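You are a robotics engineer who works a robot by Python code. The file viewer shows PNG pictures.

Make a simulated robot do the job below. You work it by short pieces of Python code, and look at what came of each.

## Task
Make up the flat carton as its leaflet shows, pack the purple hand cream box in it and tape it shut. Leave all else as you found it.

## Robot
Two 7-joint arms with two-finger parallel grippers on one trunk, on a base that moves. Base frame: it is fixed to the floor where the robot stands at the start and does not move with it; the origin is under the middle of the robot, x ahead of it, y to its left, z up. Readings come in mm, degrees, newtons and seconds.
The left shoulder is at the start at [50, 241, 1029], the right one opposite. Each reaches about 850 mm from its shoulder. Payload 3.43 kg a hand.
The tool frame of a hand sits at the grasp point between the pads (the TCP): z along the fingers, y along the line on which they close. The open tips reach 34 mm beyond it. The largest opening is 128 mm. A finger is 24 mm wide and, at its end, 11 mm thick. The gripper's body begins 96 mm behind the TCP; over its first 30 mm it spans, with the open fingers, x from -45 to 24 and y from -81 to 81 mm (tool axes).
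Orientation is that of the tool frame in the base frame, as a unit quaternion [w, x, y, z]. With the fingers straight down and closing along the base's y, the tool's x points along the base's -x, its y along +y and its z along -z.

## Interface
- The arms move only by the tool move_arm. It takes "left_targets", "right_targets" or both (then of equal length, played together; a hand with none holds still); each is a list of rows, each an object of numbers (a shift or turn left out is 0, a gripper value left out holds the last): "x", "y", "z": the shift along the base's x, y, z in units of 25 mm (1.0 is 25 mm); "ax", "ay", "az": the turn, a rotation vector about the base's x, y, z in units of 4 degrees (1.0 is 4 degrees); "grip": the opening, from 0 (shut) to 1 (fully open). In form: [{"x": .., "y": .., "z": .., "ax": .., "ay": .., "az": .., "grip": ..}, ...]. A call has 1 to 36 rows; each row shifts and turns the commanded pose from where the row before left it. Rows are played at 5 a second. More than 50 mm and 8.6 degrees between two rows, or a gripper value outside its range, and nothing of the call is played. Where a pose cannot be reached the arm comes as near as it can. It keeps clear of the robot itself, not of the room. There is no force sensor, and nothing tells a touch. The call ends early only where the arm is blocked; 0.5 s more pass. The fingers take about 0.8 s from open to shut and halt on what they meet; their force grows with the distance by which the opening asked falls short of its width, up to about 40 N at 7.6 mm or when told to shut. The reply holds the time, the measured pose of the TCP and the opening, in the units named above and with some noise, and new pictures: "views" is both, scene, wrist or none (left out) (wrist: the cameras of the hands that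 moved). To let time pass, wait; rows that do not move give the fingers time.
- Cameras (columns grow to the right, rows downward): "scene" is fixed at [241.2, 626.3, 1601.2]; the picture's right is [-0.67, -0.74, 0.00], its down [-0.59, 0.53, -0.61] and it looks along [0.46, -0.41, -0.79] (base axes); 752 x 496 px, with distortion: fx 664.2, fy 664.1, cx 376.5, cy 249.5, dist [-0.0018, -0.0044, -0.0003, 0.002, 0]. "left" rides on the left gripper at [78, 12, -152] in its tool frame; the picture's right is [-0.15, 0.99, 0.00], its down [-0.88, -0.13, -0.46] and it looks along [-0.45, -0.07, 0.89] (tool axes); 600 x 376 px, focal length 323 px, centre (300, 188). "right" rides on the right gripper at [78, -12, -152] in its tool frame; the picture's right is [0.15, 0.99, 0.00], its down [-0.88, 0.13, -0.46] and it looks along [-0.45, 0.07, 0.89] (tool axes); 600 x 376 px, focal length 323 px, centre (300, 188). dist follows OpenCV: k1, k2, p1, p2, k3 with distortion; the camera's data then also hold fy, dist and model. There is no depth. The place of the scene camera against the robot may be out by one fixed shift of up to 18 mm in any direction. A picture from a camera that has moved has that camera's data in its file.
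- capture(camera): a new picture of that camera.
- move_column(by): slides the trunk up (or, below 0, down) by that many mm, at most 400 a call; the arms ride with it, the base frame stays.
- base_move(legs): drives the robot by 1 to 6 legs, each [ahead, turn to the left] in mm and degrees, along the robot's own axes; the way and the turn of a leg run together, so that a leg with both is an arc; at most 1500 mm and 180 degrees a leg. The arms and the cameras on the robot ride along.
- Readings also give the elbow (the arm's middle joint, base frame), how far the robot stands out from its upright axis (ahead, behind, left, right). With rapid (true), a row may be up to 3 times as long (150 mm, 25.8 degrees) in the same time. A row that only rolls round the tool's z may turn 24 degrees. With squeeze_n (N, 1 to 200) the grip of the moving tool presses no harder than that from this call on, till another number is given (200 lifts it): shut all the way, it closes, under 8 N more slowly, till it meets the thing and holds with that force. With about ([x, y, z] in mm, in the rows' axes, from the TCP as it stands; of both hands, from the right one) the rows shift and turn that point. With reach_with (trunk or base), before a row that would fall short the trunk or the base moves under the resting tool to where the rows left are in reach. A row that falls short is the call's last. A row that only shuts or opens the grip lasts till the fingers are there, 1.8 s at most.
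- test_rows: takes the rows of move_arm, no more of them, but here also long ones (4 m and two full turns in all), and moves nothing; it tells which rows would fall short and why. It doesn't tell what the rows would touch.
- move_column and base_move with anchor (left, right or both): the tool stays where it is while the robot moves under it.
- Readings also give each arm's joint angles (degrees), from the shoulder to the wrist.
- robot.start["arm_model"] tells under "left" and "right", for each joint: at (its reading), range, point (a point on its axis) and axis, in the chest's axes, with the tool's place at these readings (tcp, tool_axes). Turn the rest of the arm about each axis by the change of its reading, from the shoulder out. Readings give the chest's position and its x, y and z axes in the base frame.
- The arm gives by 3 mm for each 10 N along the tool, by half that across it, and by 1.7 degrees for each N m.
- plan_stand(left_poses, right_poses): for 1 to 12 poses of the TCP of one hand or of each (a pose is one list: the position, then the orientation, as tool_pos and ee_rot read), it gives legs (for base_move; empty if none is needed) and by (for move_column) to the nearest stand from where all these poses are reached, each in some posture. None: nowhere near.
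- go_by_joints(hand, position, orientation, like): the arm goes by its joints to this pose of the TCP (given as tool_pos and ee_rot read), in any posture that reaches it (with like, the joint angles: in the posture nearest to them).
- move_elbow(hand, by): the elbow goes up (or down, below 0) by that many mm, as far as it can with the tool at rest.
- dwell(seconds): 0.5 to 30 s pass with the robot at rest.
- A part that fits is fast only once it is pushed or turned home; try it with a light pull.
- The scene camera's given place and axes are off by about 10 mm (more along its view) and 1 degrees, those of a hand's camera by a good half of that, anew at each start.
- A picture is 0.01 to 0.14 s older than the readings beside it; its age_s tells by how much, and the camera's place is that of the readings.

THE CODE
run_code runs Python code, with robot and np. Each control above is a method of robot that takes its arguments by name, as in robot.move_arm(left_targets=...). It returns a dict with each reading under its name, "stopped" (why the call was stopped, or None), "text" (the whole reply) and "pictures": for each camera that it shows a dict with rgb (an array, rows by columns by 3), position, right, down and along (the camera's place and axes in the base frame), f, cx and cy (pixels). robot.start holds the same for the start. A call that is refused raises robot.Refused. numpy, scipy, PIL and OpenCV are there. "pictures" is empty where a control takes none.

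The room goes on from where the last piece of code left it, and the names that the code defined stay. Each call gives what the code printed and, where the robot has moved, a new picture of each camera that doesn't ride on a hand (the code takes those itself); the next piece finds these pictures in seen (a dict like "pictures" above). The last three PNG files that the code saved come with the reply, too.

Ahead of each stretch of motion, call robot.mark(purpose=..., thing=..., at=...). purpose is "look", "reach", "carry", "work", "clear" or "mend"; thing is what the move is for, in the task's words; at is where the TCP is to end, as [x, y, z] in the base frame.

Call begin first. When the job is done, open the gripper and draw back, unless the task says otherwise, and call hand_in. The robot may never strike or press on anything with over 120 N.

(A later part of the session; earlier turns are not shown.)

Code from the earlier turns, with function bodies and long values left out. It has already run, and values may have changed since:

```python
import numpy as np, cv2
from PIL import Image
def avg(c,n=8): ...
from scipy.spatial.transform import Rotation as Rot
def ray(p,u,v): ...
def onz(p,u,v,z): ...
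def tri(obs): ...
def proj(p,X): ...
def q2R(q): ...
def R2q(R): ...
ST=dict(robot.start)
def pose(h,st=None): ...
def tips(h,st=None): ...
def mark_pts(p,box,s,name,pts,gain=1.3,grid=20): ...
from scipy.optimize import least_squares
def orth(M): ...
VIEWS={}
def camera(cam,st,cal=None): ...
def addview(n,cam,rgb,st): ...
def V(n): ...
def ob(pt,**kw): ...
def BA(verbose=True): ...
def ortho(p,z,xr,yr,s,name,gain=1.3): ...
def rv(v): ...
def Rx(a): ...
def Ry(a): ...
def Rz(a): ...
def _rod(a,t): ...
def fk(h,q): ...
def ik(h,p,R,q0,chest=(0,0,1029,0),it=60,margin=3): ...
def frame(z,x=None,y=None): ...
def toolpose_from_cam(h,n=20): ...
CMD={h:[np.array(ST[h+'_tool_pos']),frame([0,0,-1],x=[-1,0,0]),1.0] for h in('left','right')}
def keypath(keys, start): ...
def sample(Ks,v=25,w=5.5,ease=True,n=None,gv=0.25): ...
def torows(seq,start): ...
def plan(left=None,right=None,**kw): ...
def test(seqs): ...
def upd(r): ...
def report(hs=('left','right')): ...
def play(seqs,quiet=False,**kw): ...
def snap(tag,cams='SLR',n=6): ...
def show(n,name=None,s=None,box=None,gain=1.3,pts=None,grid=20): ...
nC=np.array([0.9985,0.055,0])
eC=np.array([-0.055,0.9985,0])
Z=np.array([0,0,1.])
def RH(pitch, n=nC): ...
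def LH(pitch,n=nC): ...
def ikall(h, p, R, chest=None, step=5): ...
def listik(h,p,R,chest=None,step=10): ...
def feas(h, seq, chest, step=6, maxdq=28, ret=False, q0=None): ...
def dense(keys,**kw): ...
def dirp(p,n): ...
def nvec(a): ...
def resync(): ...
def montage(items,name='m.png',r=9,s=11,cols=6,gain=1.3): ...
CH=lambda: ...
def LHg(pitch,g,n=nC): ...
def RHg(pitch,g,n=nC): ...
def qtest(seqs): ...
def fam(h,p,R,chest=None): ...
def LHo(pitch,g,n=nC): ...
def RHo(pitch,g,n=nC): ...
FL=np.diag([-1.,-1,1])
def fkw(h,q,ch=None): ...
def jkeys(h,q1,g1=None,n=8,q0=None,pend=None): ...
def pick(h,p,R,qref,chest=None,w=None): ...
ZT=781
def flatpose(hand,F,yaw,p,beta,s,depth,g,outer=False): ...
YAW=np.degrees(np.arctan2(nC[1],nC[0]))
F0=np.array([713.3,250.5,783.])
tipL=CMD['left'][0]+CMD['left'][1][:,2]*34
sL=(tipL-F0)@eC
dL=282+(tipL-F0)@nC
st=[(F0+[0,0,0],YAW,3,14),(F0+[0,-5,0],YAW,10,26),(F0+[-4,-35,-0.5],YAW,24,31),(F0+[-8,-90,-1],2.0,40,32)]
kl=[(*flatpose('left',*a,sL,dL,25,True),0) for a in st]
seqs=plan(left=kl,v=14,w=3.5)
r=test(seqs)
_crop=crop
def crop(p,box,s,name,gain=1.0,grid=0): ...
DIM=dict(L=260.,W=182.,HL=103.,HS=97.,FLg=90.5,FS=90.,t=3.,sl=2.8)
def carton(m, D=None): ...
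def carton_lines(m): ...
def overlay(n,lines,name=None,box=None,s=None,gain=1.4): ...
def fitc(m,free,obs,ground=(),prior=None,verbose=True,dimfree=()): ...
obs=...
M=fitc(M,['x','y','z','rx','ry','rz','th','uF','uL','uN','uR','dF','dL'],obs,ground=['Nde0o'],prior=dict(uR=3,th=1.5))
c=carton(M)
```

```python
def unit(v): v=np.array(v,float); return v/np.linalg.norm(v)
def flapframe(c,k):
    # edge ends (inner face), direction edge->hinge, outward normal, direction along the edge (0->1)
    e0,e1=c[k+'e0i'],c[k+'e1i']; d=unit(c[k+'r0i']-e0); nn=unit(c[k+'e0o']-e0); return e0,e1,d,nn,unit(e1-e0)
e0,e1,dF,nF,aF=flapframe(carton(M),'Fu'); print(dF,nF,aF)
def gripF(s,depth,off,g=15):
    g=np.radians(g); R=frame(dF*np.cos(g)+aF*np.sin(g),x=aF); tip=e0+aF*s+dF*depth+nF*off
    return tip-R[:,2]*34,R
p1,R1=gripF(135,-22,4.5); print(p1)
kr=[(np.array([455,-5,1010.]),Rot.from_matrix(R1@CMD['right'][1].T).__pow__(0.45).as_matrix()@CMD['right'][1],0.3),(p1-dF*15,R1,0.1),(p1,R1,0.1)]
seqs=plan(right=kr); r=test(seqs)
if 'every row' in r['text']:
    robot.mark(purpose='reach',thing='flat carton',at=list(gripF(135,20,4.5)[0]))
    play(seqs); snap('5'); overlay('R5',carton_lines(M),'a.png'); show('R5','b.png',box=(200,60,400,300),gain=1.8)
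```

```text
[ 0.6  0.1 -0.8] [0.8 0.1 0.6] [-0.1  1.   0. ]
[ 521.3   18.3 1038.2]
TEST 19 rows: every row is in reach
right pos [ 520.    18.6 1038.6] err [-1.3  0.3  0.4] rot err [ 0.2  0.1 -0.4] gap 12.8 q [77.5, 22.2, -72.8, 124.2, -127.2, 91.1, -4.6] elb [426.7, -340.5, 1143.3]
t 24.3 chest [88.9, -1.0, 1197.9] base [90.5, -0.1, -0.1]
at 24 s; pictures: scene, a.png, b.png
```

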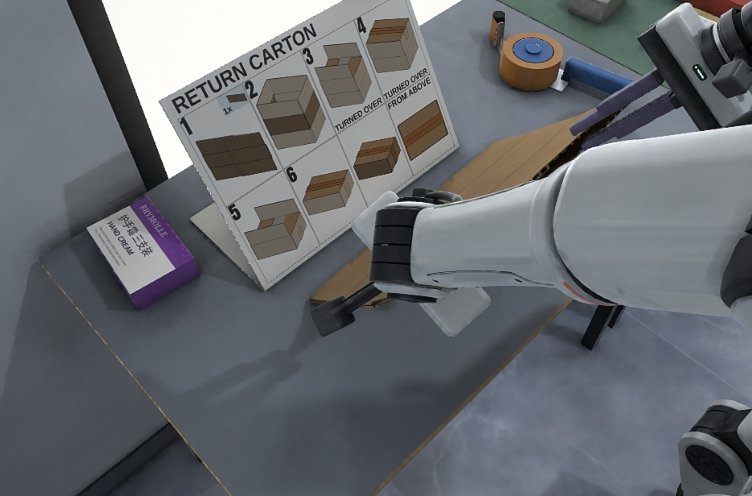

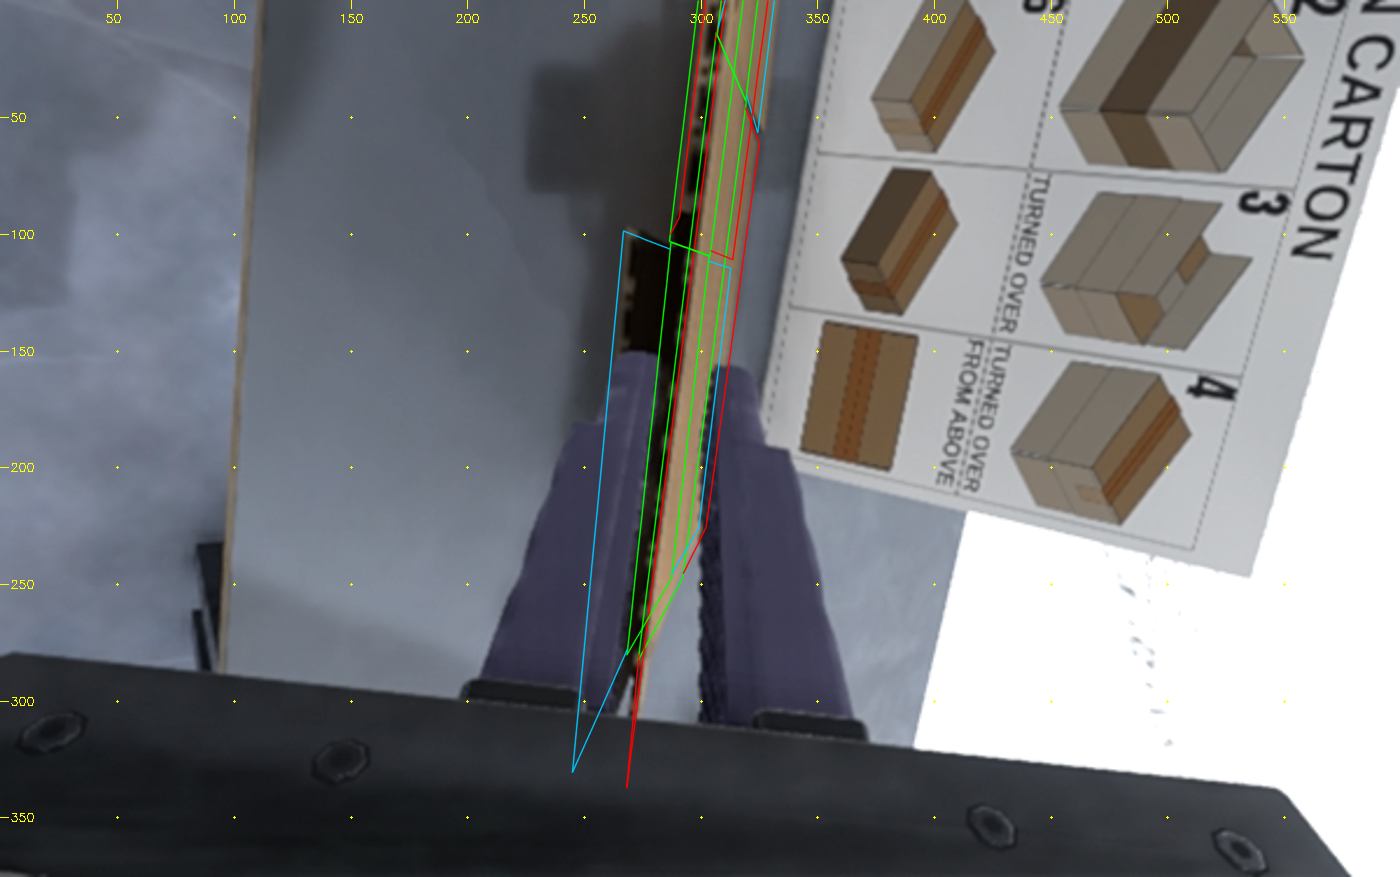

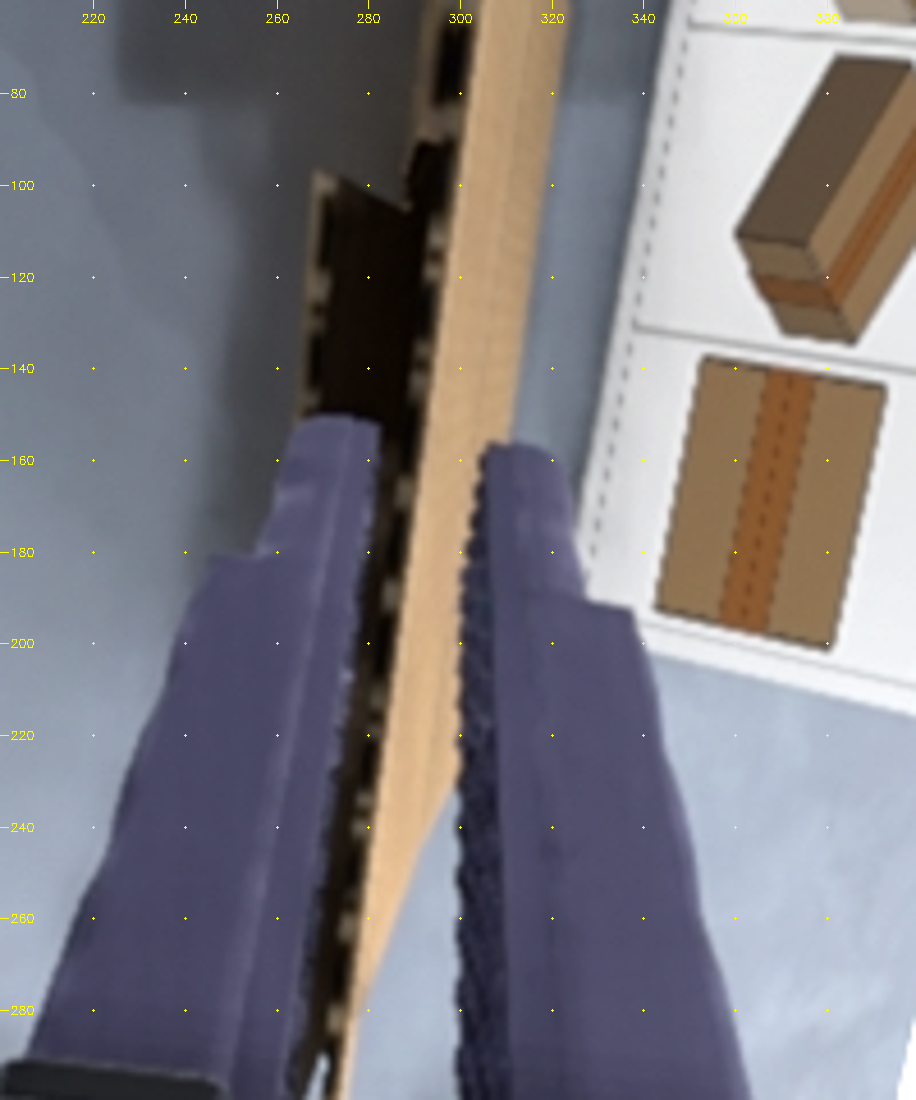

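```python
def onplane(p,u,v,P0,nn):
    o,d=ray(p,u,v); return o+d*((np.array(P0)-o)@nn)/(d@nn)
def intool(h,vn,X):
    p,R=pose(h,VIEWS[vn]['st']); return (np.array(X)-p)@R
p,R=pose('right',VIEWS['R5']['st']); Rv=V('R5')
for lab,(u,v) in dict(padtip=(282.5,152),backtip=(264,153),neck=(256,180),step=(245,181.5),back=(207,284),padbase=(264,292),padtip2=(305,157),backtip2=(321,160),neck2=(327,190),step2=(337.5,193),back2=(362,303)).items():
    print(lab,intool('right','R5',onplane(Rv,u,v,p+R[:,0]*12,R[:,0])))
obs2=obs+[('R5','Rue0o',268,96.5),('R5',('Fue0o','Fue1o'),291,160),('R5',('Fue0o','Fue1o'),277.5,270),('R5',('Fue0o','Fue1o'),297,110),('R5',('Rue0o','Rue1o'),264.3,145),('R5','Nue1o',292,90.5)]
M=fitc(M,['x','y','z','rx','ry','rz','th','uF','uL','uN','uR','dF','dL'],obs2,ground=['Nde0o'],prior=dict(uR=3,th=1.5))
c=carton(M)
for k in('Fue0i','Fue1i','Fuh0i','Fuh1i','Rue0i','Rue1i','Nue1o'): print(k,intool('right','R5',c[k]))
```

```text
padtip [12.  -7.1 34.3]
backtip [ 12.  -17.6  28.7]
neck [ 12.  -17.8  -7.6]
step [ 12.  -22.5 -10.6]
back [ 12.  -23.1 -77.7]
padbase [ 12.   -6.8 -78.4]
padtip2 [12.   6.4 31.1]
backtip2 [12.  15.9 29.8]
neck2 [12.  16.6 -8.5]
step2 [ 12.   21.6 -10.2]
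back2 [ 12.   21.7 -78.6]
{'x': 624.2, 'y': 160.7, 'z': 881.2, 'rx': 0.6, 'ry': -45.9, 'rz': 4.4, 'th': 0.6, 'uF': -12.0, 'uL': -13.2, 'uN': 13.8, 'uR': 3.8, 'dF': 0.5, 'dL': 1.5, 'dN': 0.0, 'dR': 0.0} {}
[('S4', 'Fuh0o', [1.8, 1.9]), ('S4', 'Fdh0o', [1.6, -2.1]), ('S4', 'Fde0o', [-1.9, 0.2]), ('S4', 'Lde1o', [-1.5, 0.8]), ('S4', 'Rue1i', [3.7, -1.2]), ('L4', 'Luh1o', [0.1, -2.8]), ('L4', 'Fde0o', [2.1, -3.2])] [-0.8]
Fue0i [-133.9   -2.7   21.9]
Fue1i [111.8  -4.9  88. ]
Fuh0i [-160.2   -3.2  108.9]
Fuh1i [ 90.9  -5.4 176.4]
Rue0i [ 35.1 -18.3  72.6]
Rue1i [-135.1  -15.    26.5]
Nue1o [41.6 -6.3 70.2]
at 24 s; pictures: none, as the robot has not moved
```

```python
Rr=CMD['right'][1]; p0=CMD['right'][0]
play(plan(right=[(p0+Rr[:,1]*1.2+dF*20,None,0.095),(p0+Rr[:,1]*1.2+dF*58,None,0.095)],v=9),quiet=True)
play(plan(right=[(CMD['right'][0]-Rr[:,1]*2,None,0.0)],gv=1)); report(['left'])
snap('6'); show('R6','a.png',box=(150,0,450,300),gain=1.8); show('L6','b.png',box=(230,0,450,300),gain=1.6)
```

```text
right pos [552.9  22.1 989.6] err [-0.2  0.7 -0.1] rot err [-0.3 -0.1 -0.5] gap 2.5 q [73.1, 22.9, -77.3, 117.8, -133.5, 83.7, -8.8] elb [420.0, -345.7, 1119.8]
t 27.1 chest [89.0, -1.0, 1197.9] base [90.5, -0.1, -0.1]
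left pos [ 522.   312.7 1009.7] err [1.6 1.8 4.3] rot err [ 0.3 -1.8  0.8] gap 10.4 q [-19.2, 145.9, -15.1, 118.2, 12.6, 26.3, 48.1] elb [242.7, 418.9, 1436.2]
t 27.1 chest [89.0, -1.0, 1197.9] base [90.5, -0.1, -0.1]
at 27 s; pictures: scene, a.png, b.png
```

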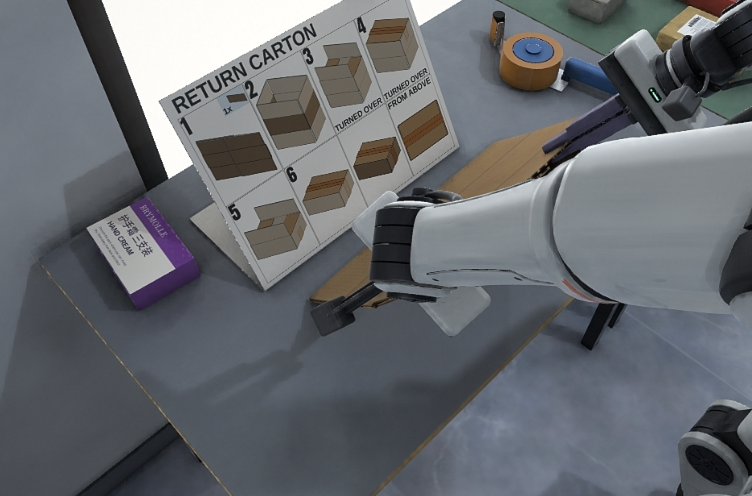

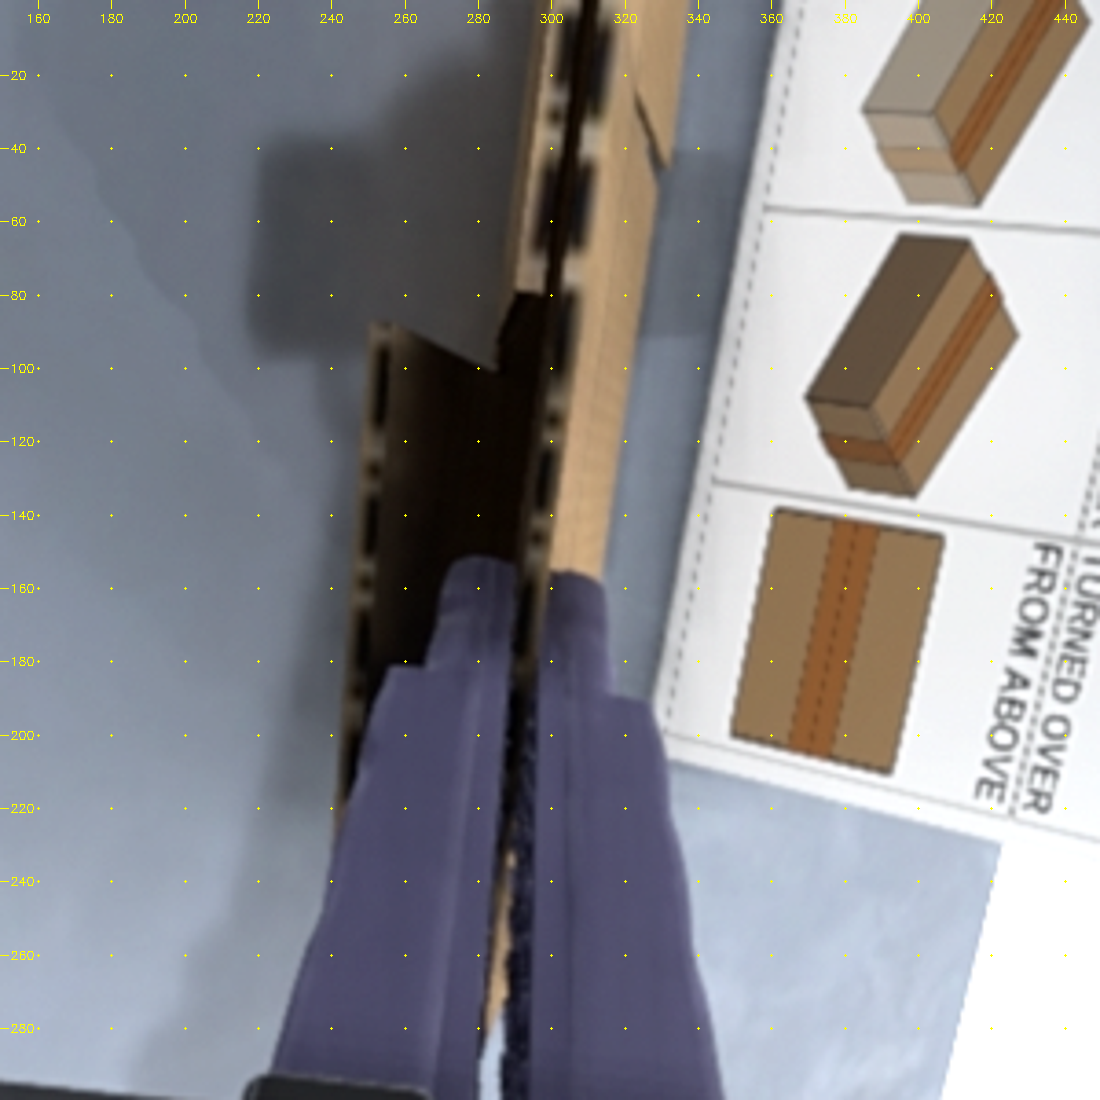

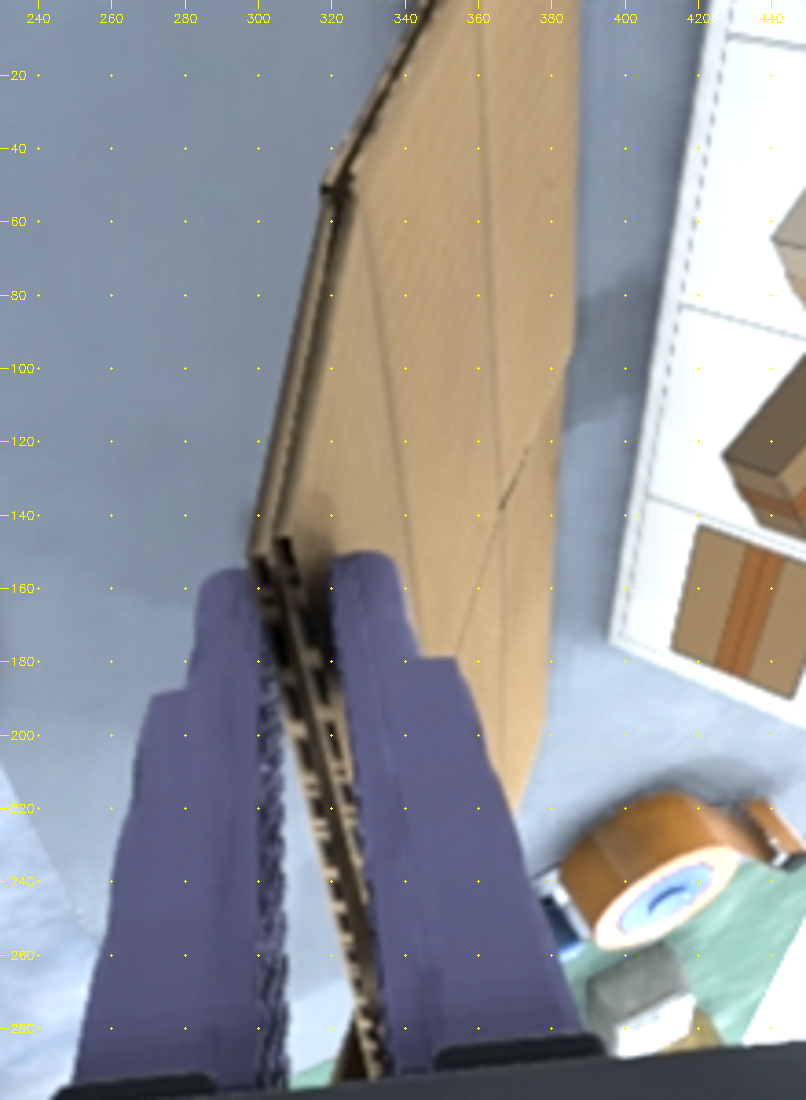

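```python
def flapT(m,k='Fu'):
    c=carton(m); e0,e1,d,nn,a=flapframe(c,k); return e0,np.c_[a,nn,np.cross(a,nn)]
o_,R_=flapT(M); GR=(R_.T@(CMD['right'][0]-o_),R_.T@CMD['right'][1])
def rightfor(m):
    o,R=flapT(m); return o+R@GR[0],R@GR[1]
def onfloor(m,keys=('Nde0o','Fde0i','Fde1i','Nde1o','Nde0i','Fde0o'),lift=0):
    m=dict(m); c=carton(m); m['z']+=ZT+lift-min(c[k][2] for k in keys); return m
def placeD(m,xy):
    m=dict(m); c=carton(m); m['x']+=xy[0]-c['Fde1i'][0]; m['y']+=xy[1]-c['Fde1i'][1]; return m
print(carton(M)['Fde1i'])
M0=dict(M,dF=0,dL=0)
Ms=[onfloor(placeD(dict(M0,ry=-33,rx=0.3,rz=3.5,uF=-6),(716,155)),lift=0.5),onfloor(placeD(dict(M0,ry=-16,rx=0,rz=1.5,uF=-2),(700,112)),lift=1),onfloor(placeD(dict(M0,ry=0,rx=0,rz=0,uF=0,uL=0,uN=0,uR=0),(685,70)),lift=0.5)]
kr=[(*rightfor(m),0) for m in Ms]; MU=Ms[-1]
def forkR(yaw=20,pit=45):
    hz=np.array([np.sin(np.radians(yaw)),-np.cos(np.radians(yaw)),0]); return frame(hz*np.cos(np.radians(pit))-Z*np.sin(np.radians(pit)),x=-Z)
def fork(m,th,s=35,zc=932,yaw=20,pit=45,g=100,back=0):
    t=np.radians(th); H1=np.array([m['x'],m['y'],zc]); K=H1+182*np.array([-np.sin(t),np.cos(t),0])+3*np.array([np.cos(t),np.sin(t),0])
    a=np.radians(max(th,yaw)); R=forkR(yaw,pit); cor=K+s*np.array([np.sin(a),-np.cos(a),0])
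    return cor+12*R[:,0]-34*R[:,2]-g/2*R[:,1]+back*R[:,1],R,g/128
pl,Rl,_=CMD['left']
pf,Rf,gf=fork(MU,0,back=8); pre=pf+[-22,60,25]
kl=[(pl+[-8,22,22],Rl,0.6),(pl+[5,75,25],Rl,0.78),(0.5*(pl+[5,75,25])+0.5*pre+[0,10,0],(Rot.from_matrix(Rf@Rl.T)**0.5).as_matrix()@Rl,0.78),(pre,Rf,gf),(pf,Rf,gf)]
kr=[(None,None,0),(None,None,0)]+kr
kl=kl[:2]+[kl[1]]+kl[2:]; kr=kr+[kr[-1]]
for a,b in zip(kl,kr): print(a[0],b[0])
seqs=plan(left=kl,right=kr,v=20,w=4); r=test(seqs)
test(plan(left=kl+[fork(MU,t) for t in range(0,131,15)]))
```

```text
[725.4 167.1 781.8]
[ 512.4  332.9 1027.4] None
[ 525.4  385.9 1030.4] None
[ 525.4  385.9 1030.4] [ 582.9   15.8 1024.6]
[ 576.4  352.  1001.5] [ 632.3  -19.2 1053.8]
[627.4 298.1 972.6] [ 688.2  -59.4 1061.2]
[649.4 238.1 947.6] [ 688.2  -59.4 1061.2]
TEST 21 rows: every row is in reach
TEST 29 rows: every row is in reach
at 27 s; pictures: scene
```

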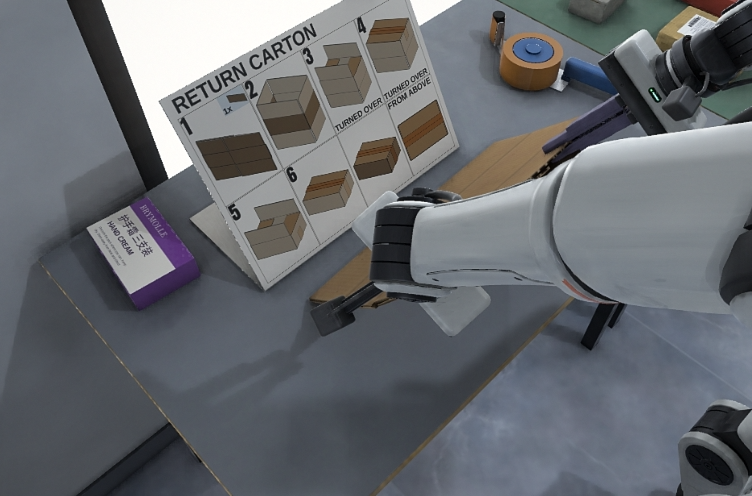

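```python
robot.mark(purpose='clear',thing='flat carton',at=list(kl[1][0]))
play(plan(left=[(None,None,0.5)],gv=1),quiet=True)
robot.mark(purpose='work',thing='flat carton',at=list(kr[-1][0]))
play(plan(left=kl[:-1],right=kr[:-1],v=18,w=4))
snap('7'); overlay('S7',carton_lines(MU),'a.png'); overlay('L7',carton_lines(MU),'b.png'); overlay('R7',carton_lines(MU),'c.png')
```

```text
left pos [628.9 298.9 973.9] err [1.5 0.8 1.3] rot err [ 0.2  0.2 -0.2] gap 99.7 q [-52.5, 135.3, 11.5, 82.5, 11.8, 48.3, 72.8] elb [332.4, 457.6, 1317.5]
right pos [ 685.6  -57.8 1063.5] err [-2.6  1.6  2.3] rot err [-0.  -0.3 -0.4] gap 2.9 q [88.8, 10.7, -64.9, 52.3, -95.5, 98.4, -48.5] elb [447.3, -280.7, 1201.9]
t 32.4 chest [90.8, 0.4, 1197.9] base [90.5, -0.1, -0.1]
at 32 s; pictures: scene, a.png, b.png, c.png
```

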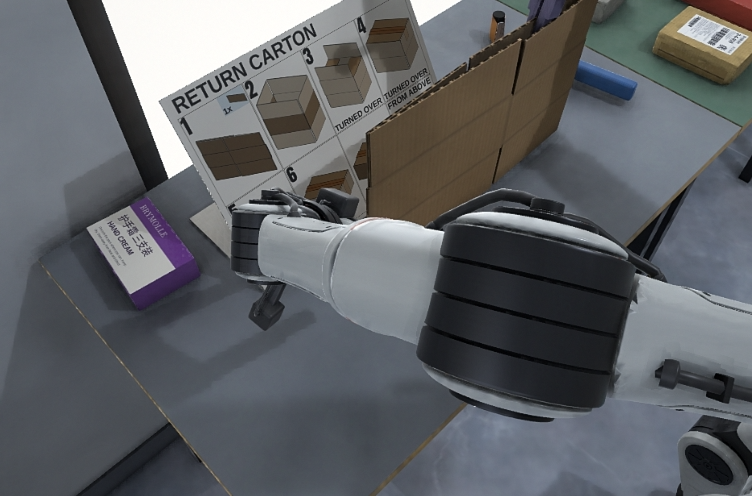

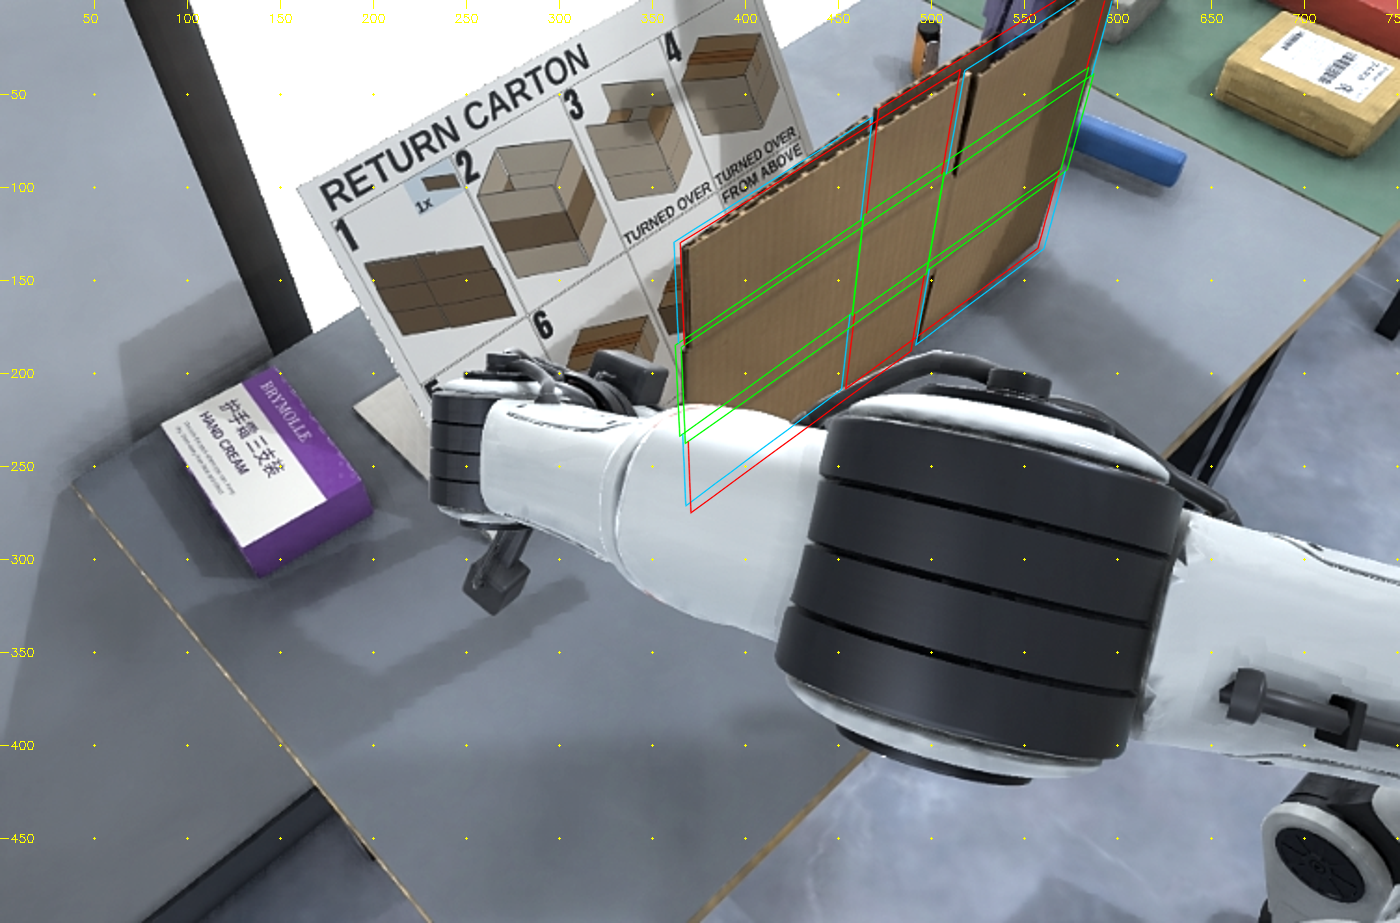

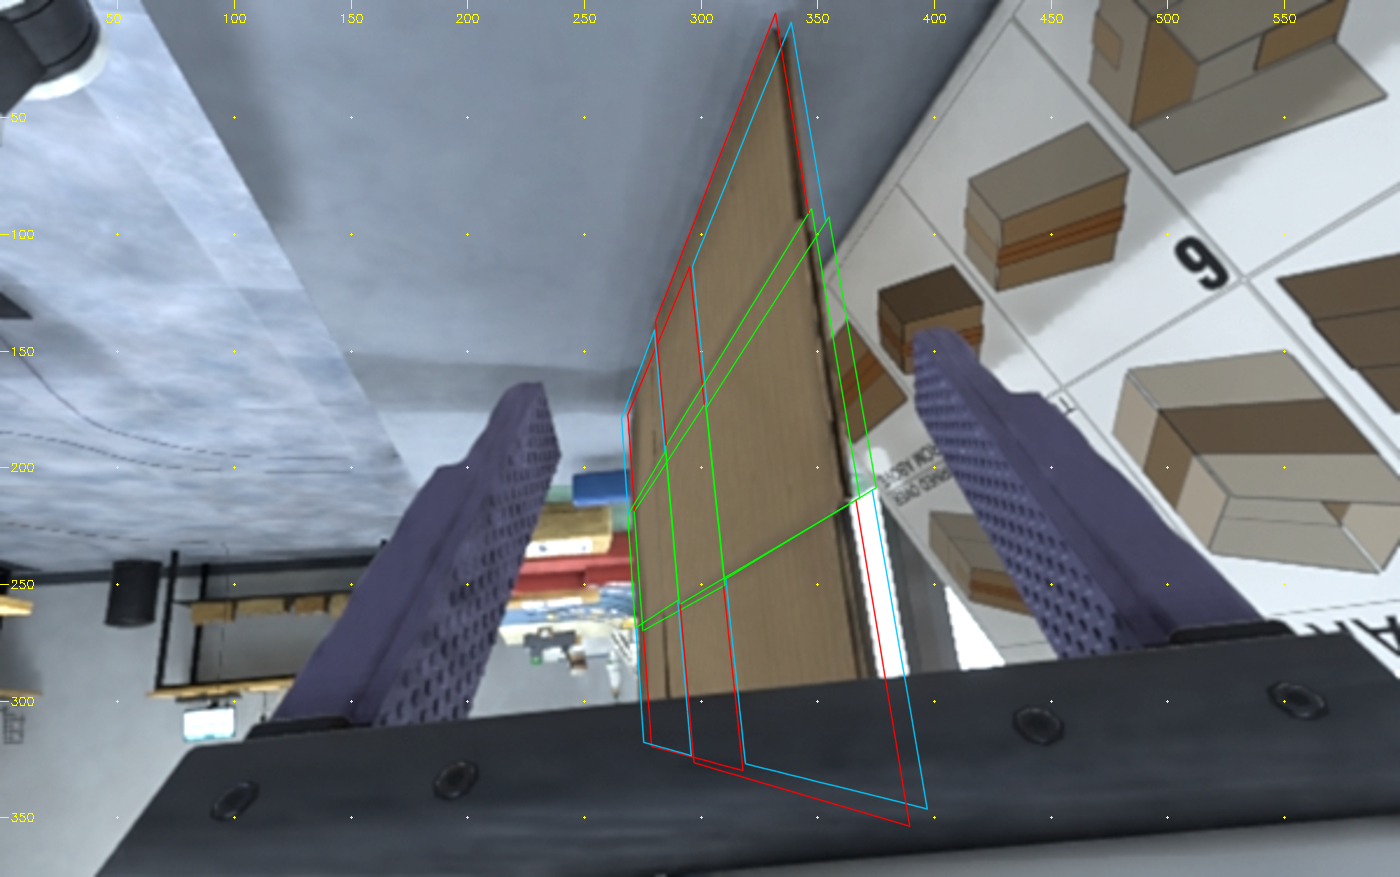

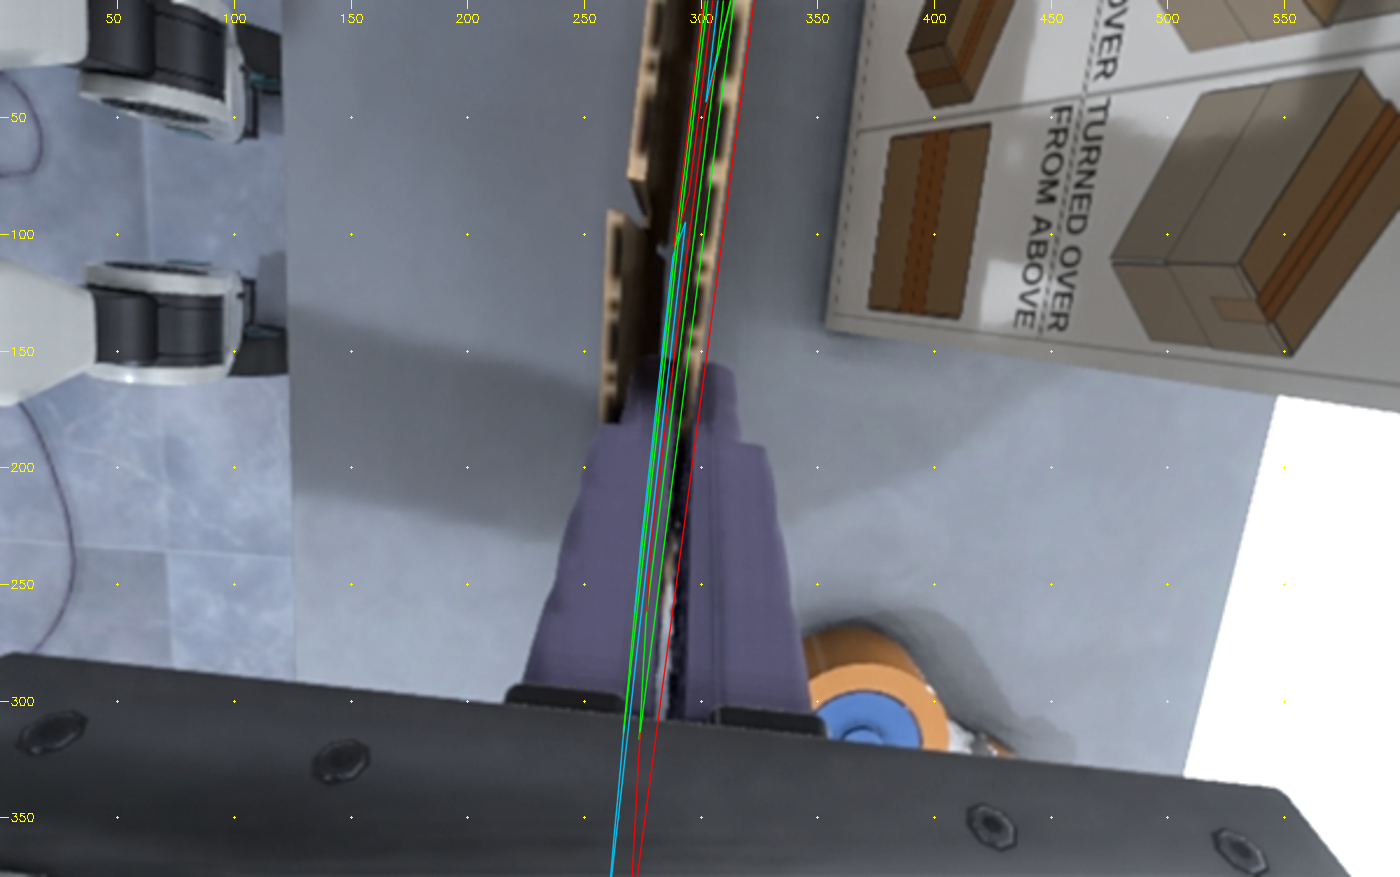

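```python
MU=dict(MU,x=682.5,y=70)
kl=[fork(MU,2,back=5)]+[fork(MU,t) for t in (6,15,25,35,45)]
robot.mark(purpose='work',thing='flat carton',at=list(kl[-1][0]))
play(plan(left=kl,v=14)); report(['right'])
snap('8'); m=dict(MU,th=45); overlay('S8',carton_lines(m),'a.png'); overlay('L8',carton_lines(m),'b.png'); overlay('R8',carton_lines(m),'c.png')
```

```text
left pos [523.8 190.7 952. ] err [1.2 1.2 4.4] rot err [ 0.2 -0.   0. ] gap 100.0 q [-43.5, 132.7, 9.8, 117.1, 13.3, 19.7, 70.4] elb [300.8, 467.0, 1341.4]
t 35.9 chest [90.8, 0.4, 1197.9] base [90.5, -0.1, -0.1]
right pos [ 685.9  -58.2 1063. ] err [-2.3  1.2  1.8] rot err [-0.1  0.3  0.5] gap 2.9 q [89.1, 10.0, -65.0, 50.4, -95.1, 99.0, -50.4] elb [447.6, -279.2, 1203.7]
t 35.9 chest [90.8, 0.4, 1197.9] base [90.5, -0.1, -0.1]
at 36 s; pictures: scene, a.png, b.png, c.png
```

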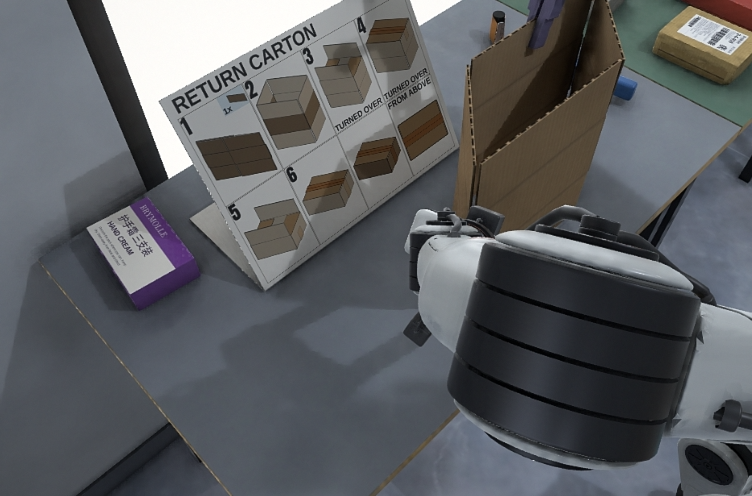

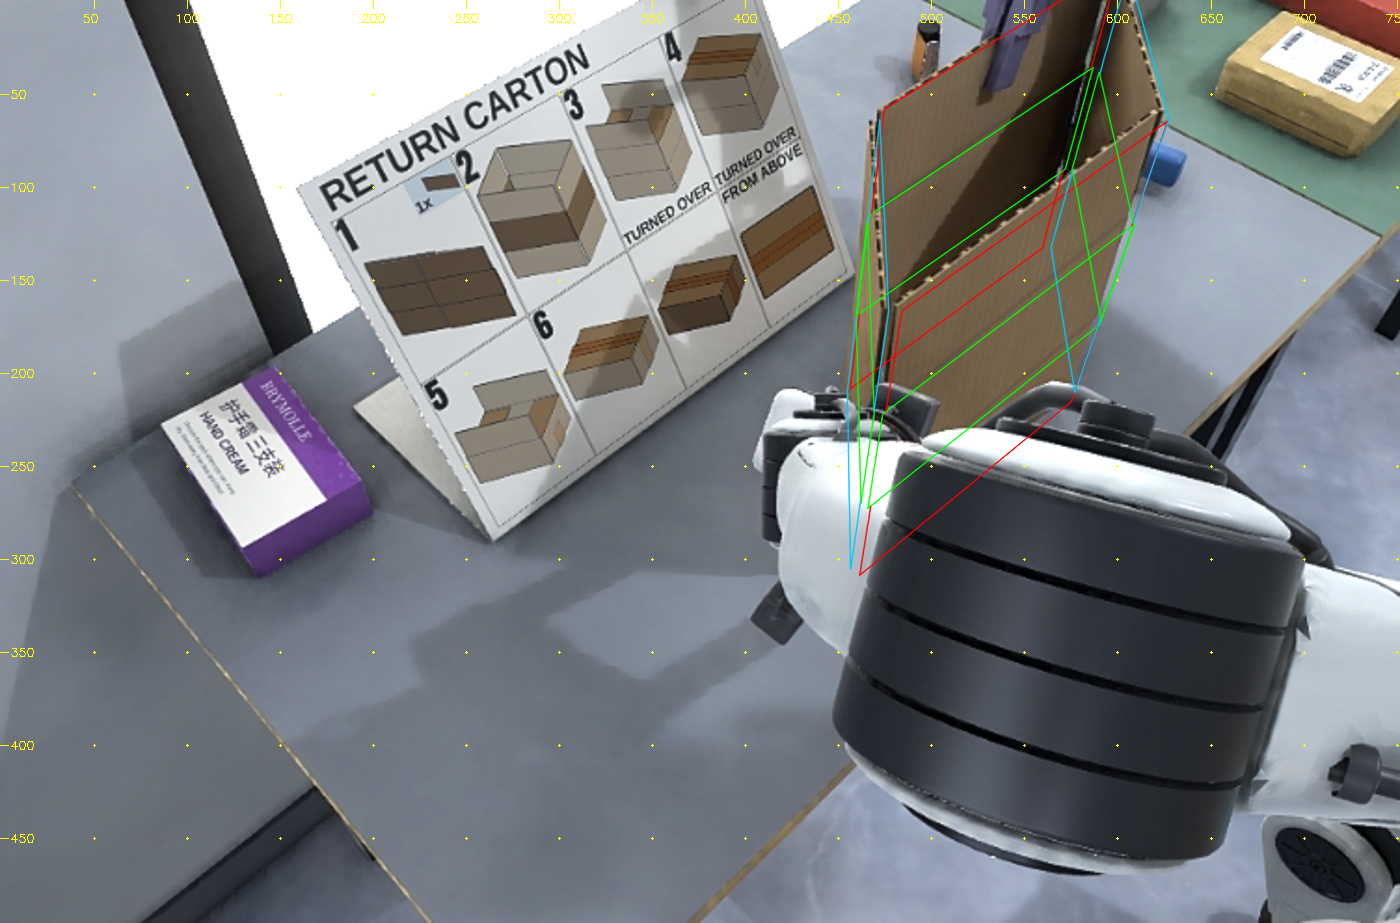

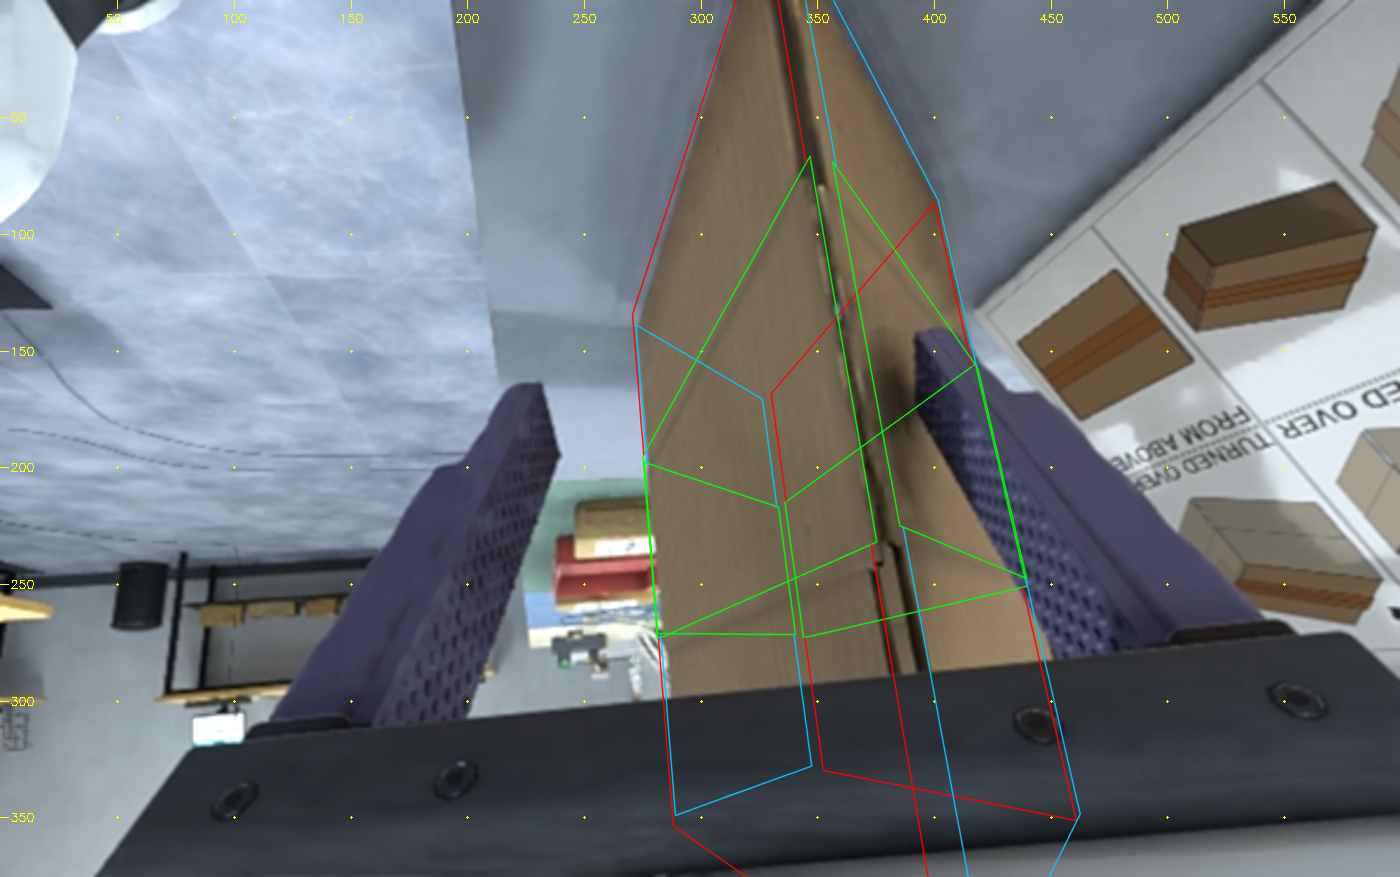

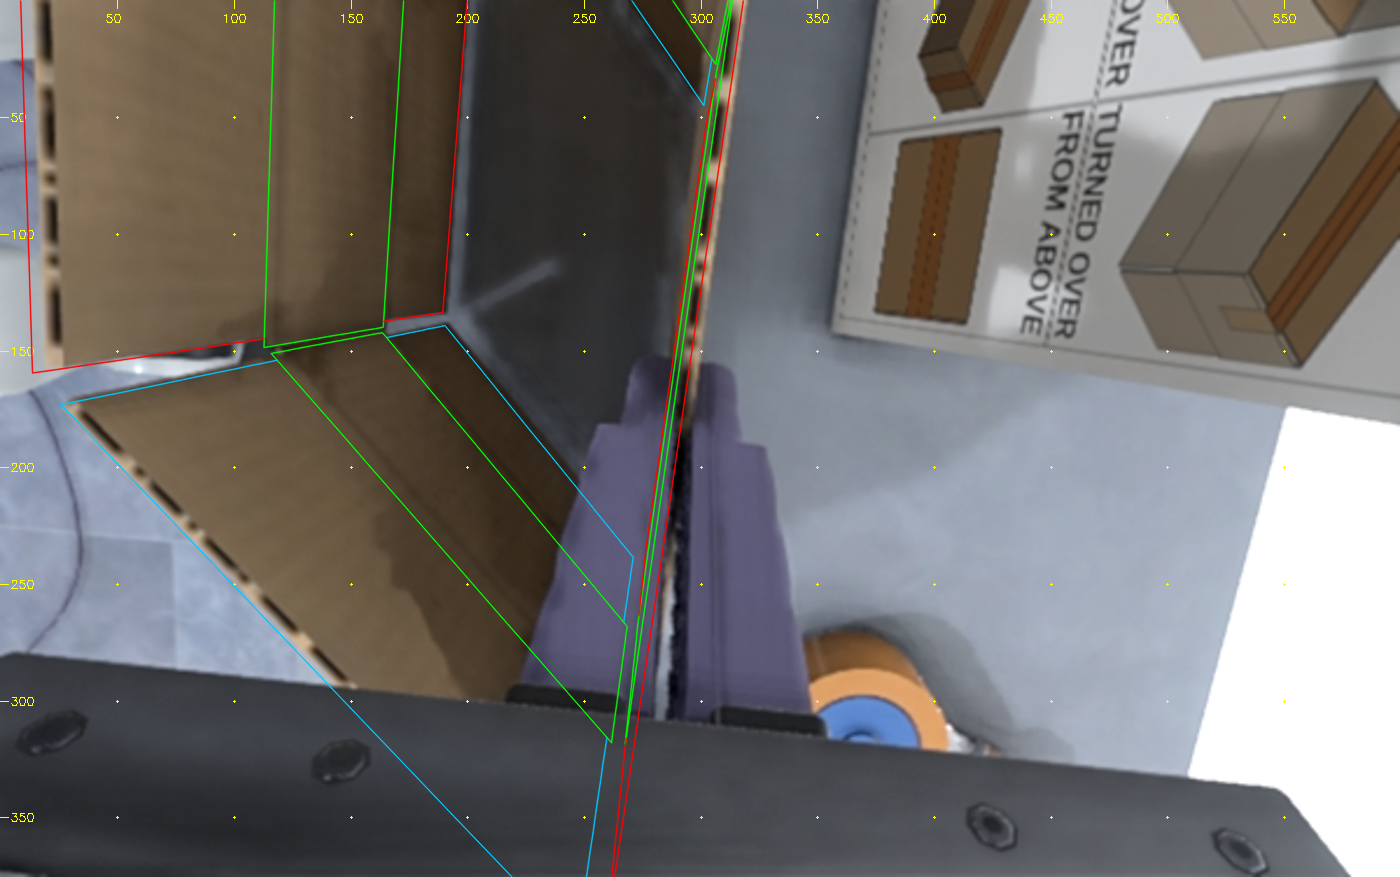

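```python
kl=[fork(MU,t) for t in (55,65,75,85,95,105,112)]
play(plan(left=kl,v=15)); report(['right']); snap('9')
play(plan(left=[fork(MU,t) for t in (102,92,84)],v=15)); report(['right']); snap('10')
m=dict(MU,th=112); overlay('R9',carton_lines(m),'a.png'); m=dict(MU,th=90); overlay('L10',carton_lines(m),'b.png'); overlay('R10',carton_lines(m),'c.png')
```

```text
left pos [486.9  30.8 951.2] err [-0.1 -0.4  3.6] rot err [0.3 0.2 0.1] gap 99.8 q [-58.9, 146.4, 35.9, 127.4, 23.1, -8.1, 76.2] elb [374.9, 400.5, 1320.8]
t 39.1 chest [90.8, 0.4, 1197.9] base [90.5, -0.1, -0.1]
right pos [ 687.1  -58.5 1063.1] err [-1.1  0.9  1.9] rot err [-0.1 -0.2  0.1] gap 2.9 q [88.9, 10.4, -65.0, 51.3, -95.4, 98.5, -49.5] elb [446.5, -282.6, 1202.2]
t 39.1 chest [90.8, 0.4, 1197.9] base [90.5, -0.1, -0.1]
left pos [479.6 102.2 948.6] err [1.1 0.4 1. ] rot err [-0.   0.1  0.1] gap 99.8 q [-51.1, 136.0, 22.9, 129.7, 19.0, 0.5, 70.4] elb [330.2, 448.5, 1327.5]
t 41.0 chest [90.8, 0.5, 1197.9] base [90.5, -0.1, -0.1]
right pos [ 686.9  -58.2 1063.1] err [-1.3  1.2  1.9] rot err [ 0.1  0.  -0.2] gap 2.3 q [88.9, 10.3, -64.9, 51.1, -95.3, 98.6, -49.5] elb [446.5, -282.6, 1202.2]
t 41.0 chest [90.8, 0.5, 1197.9] base [90.5, -0.1, -0.1]
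at 41 s; pictures: scene, a.png, b.png, c.png
```

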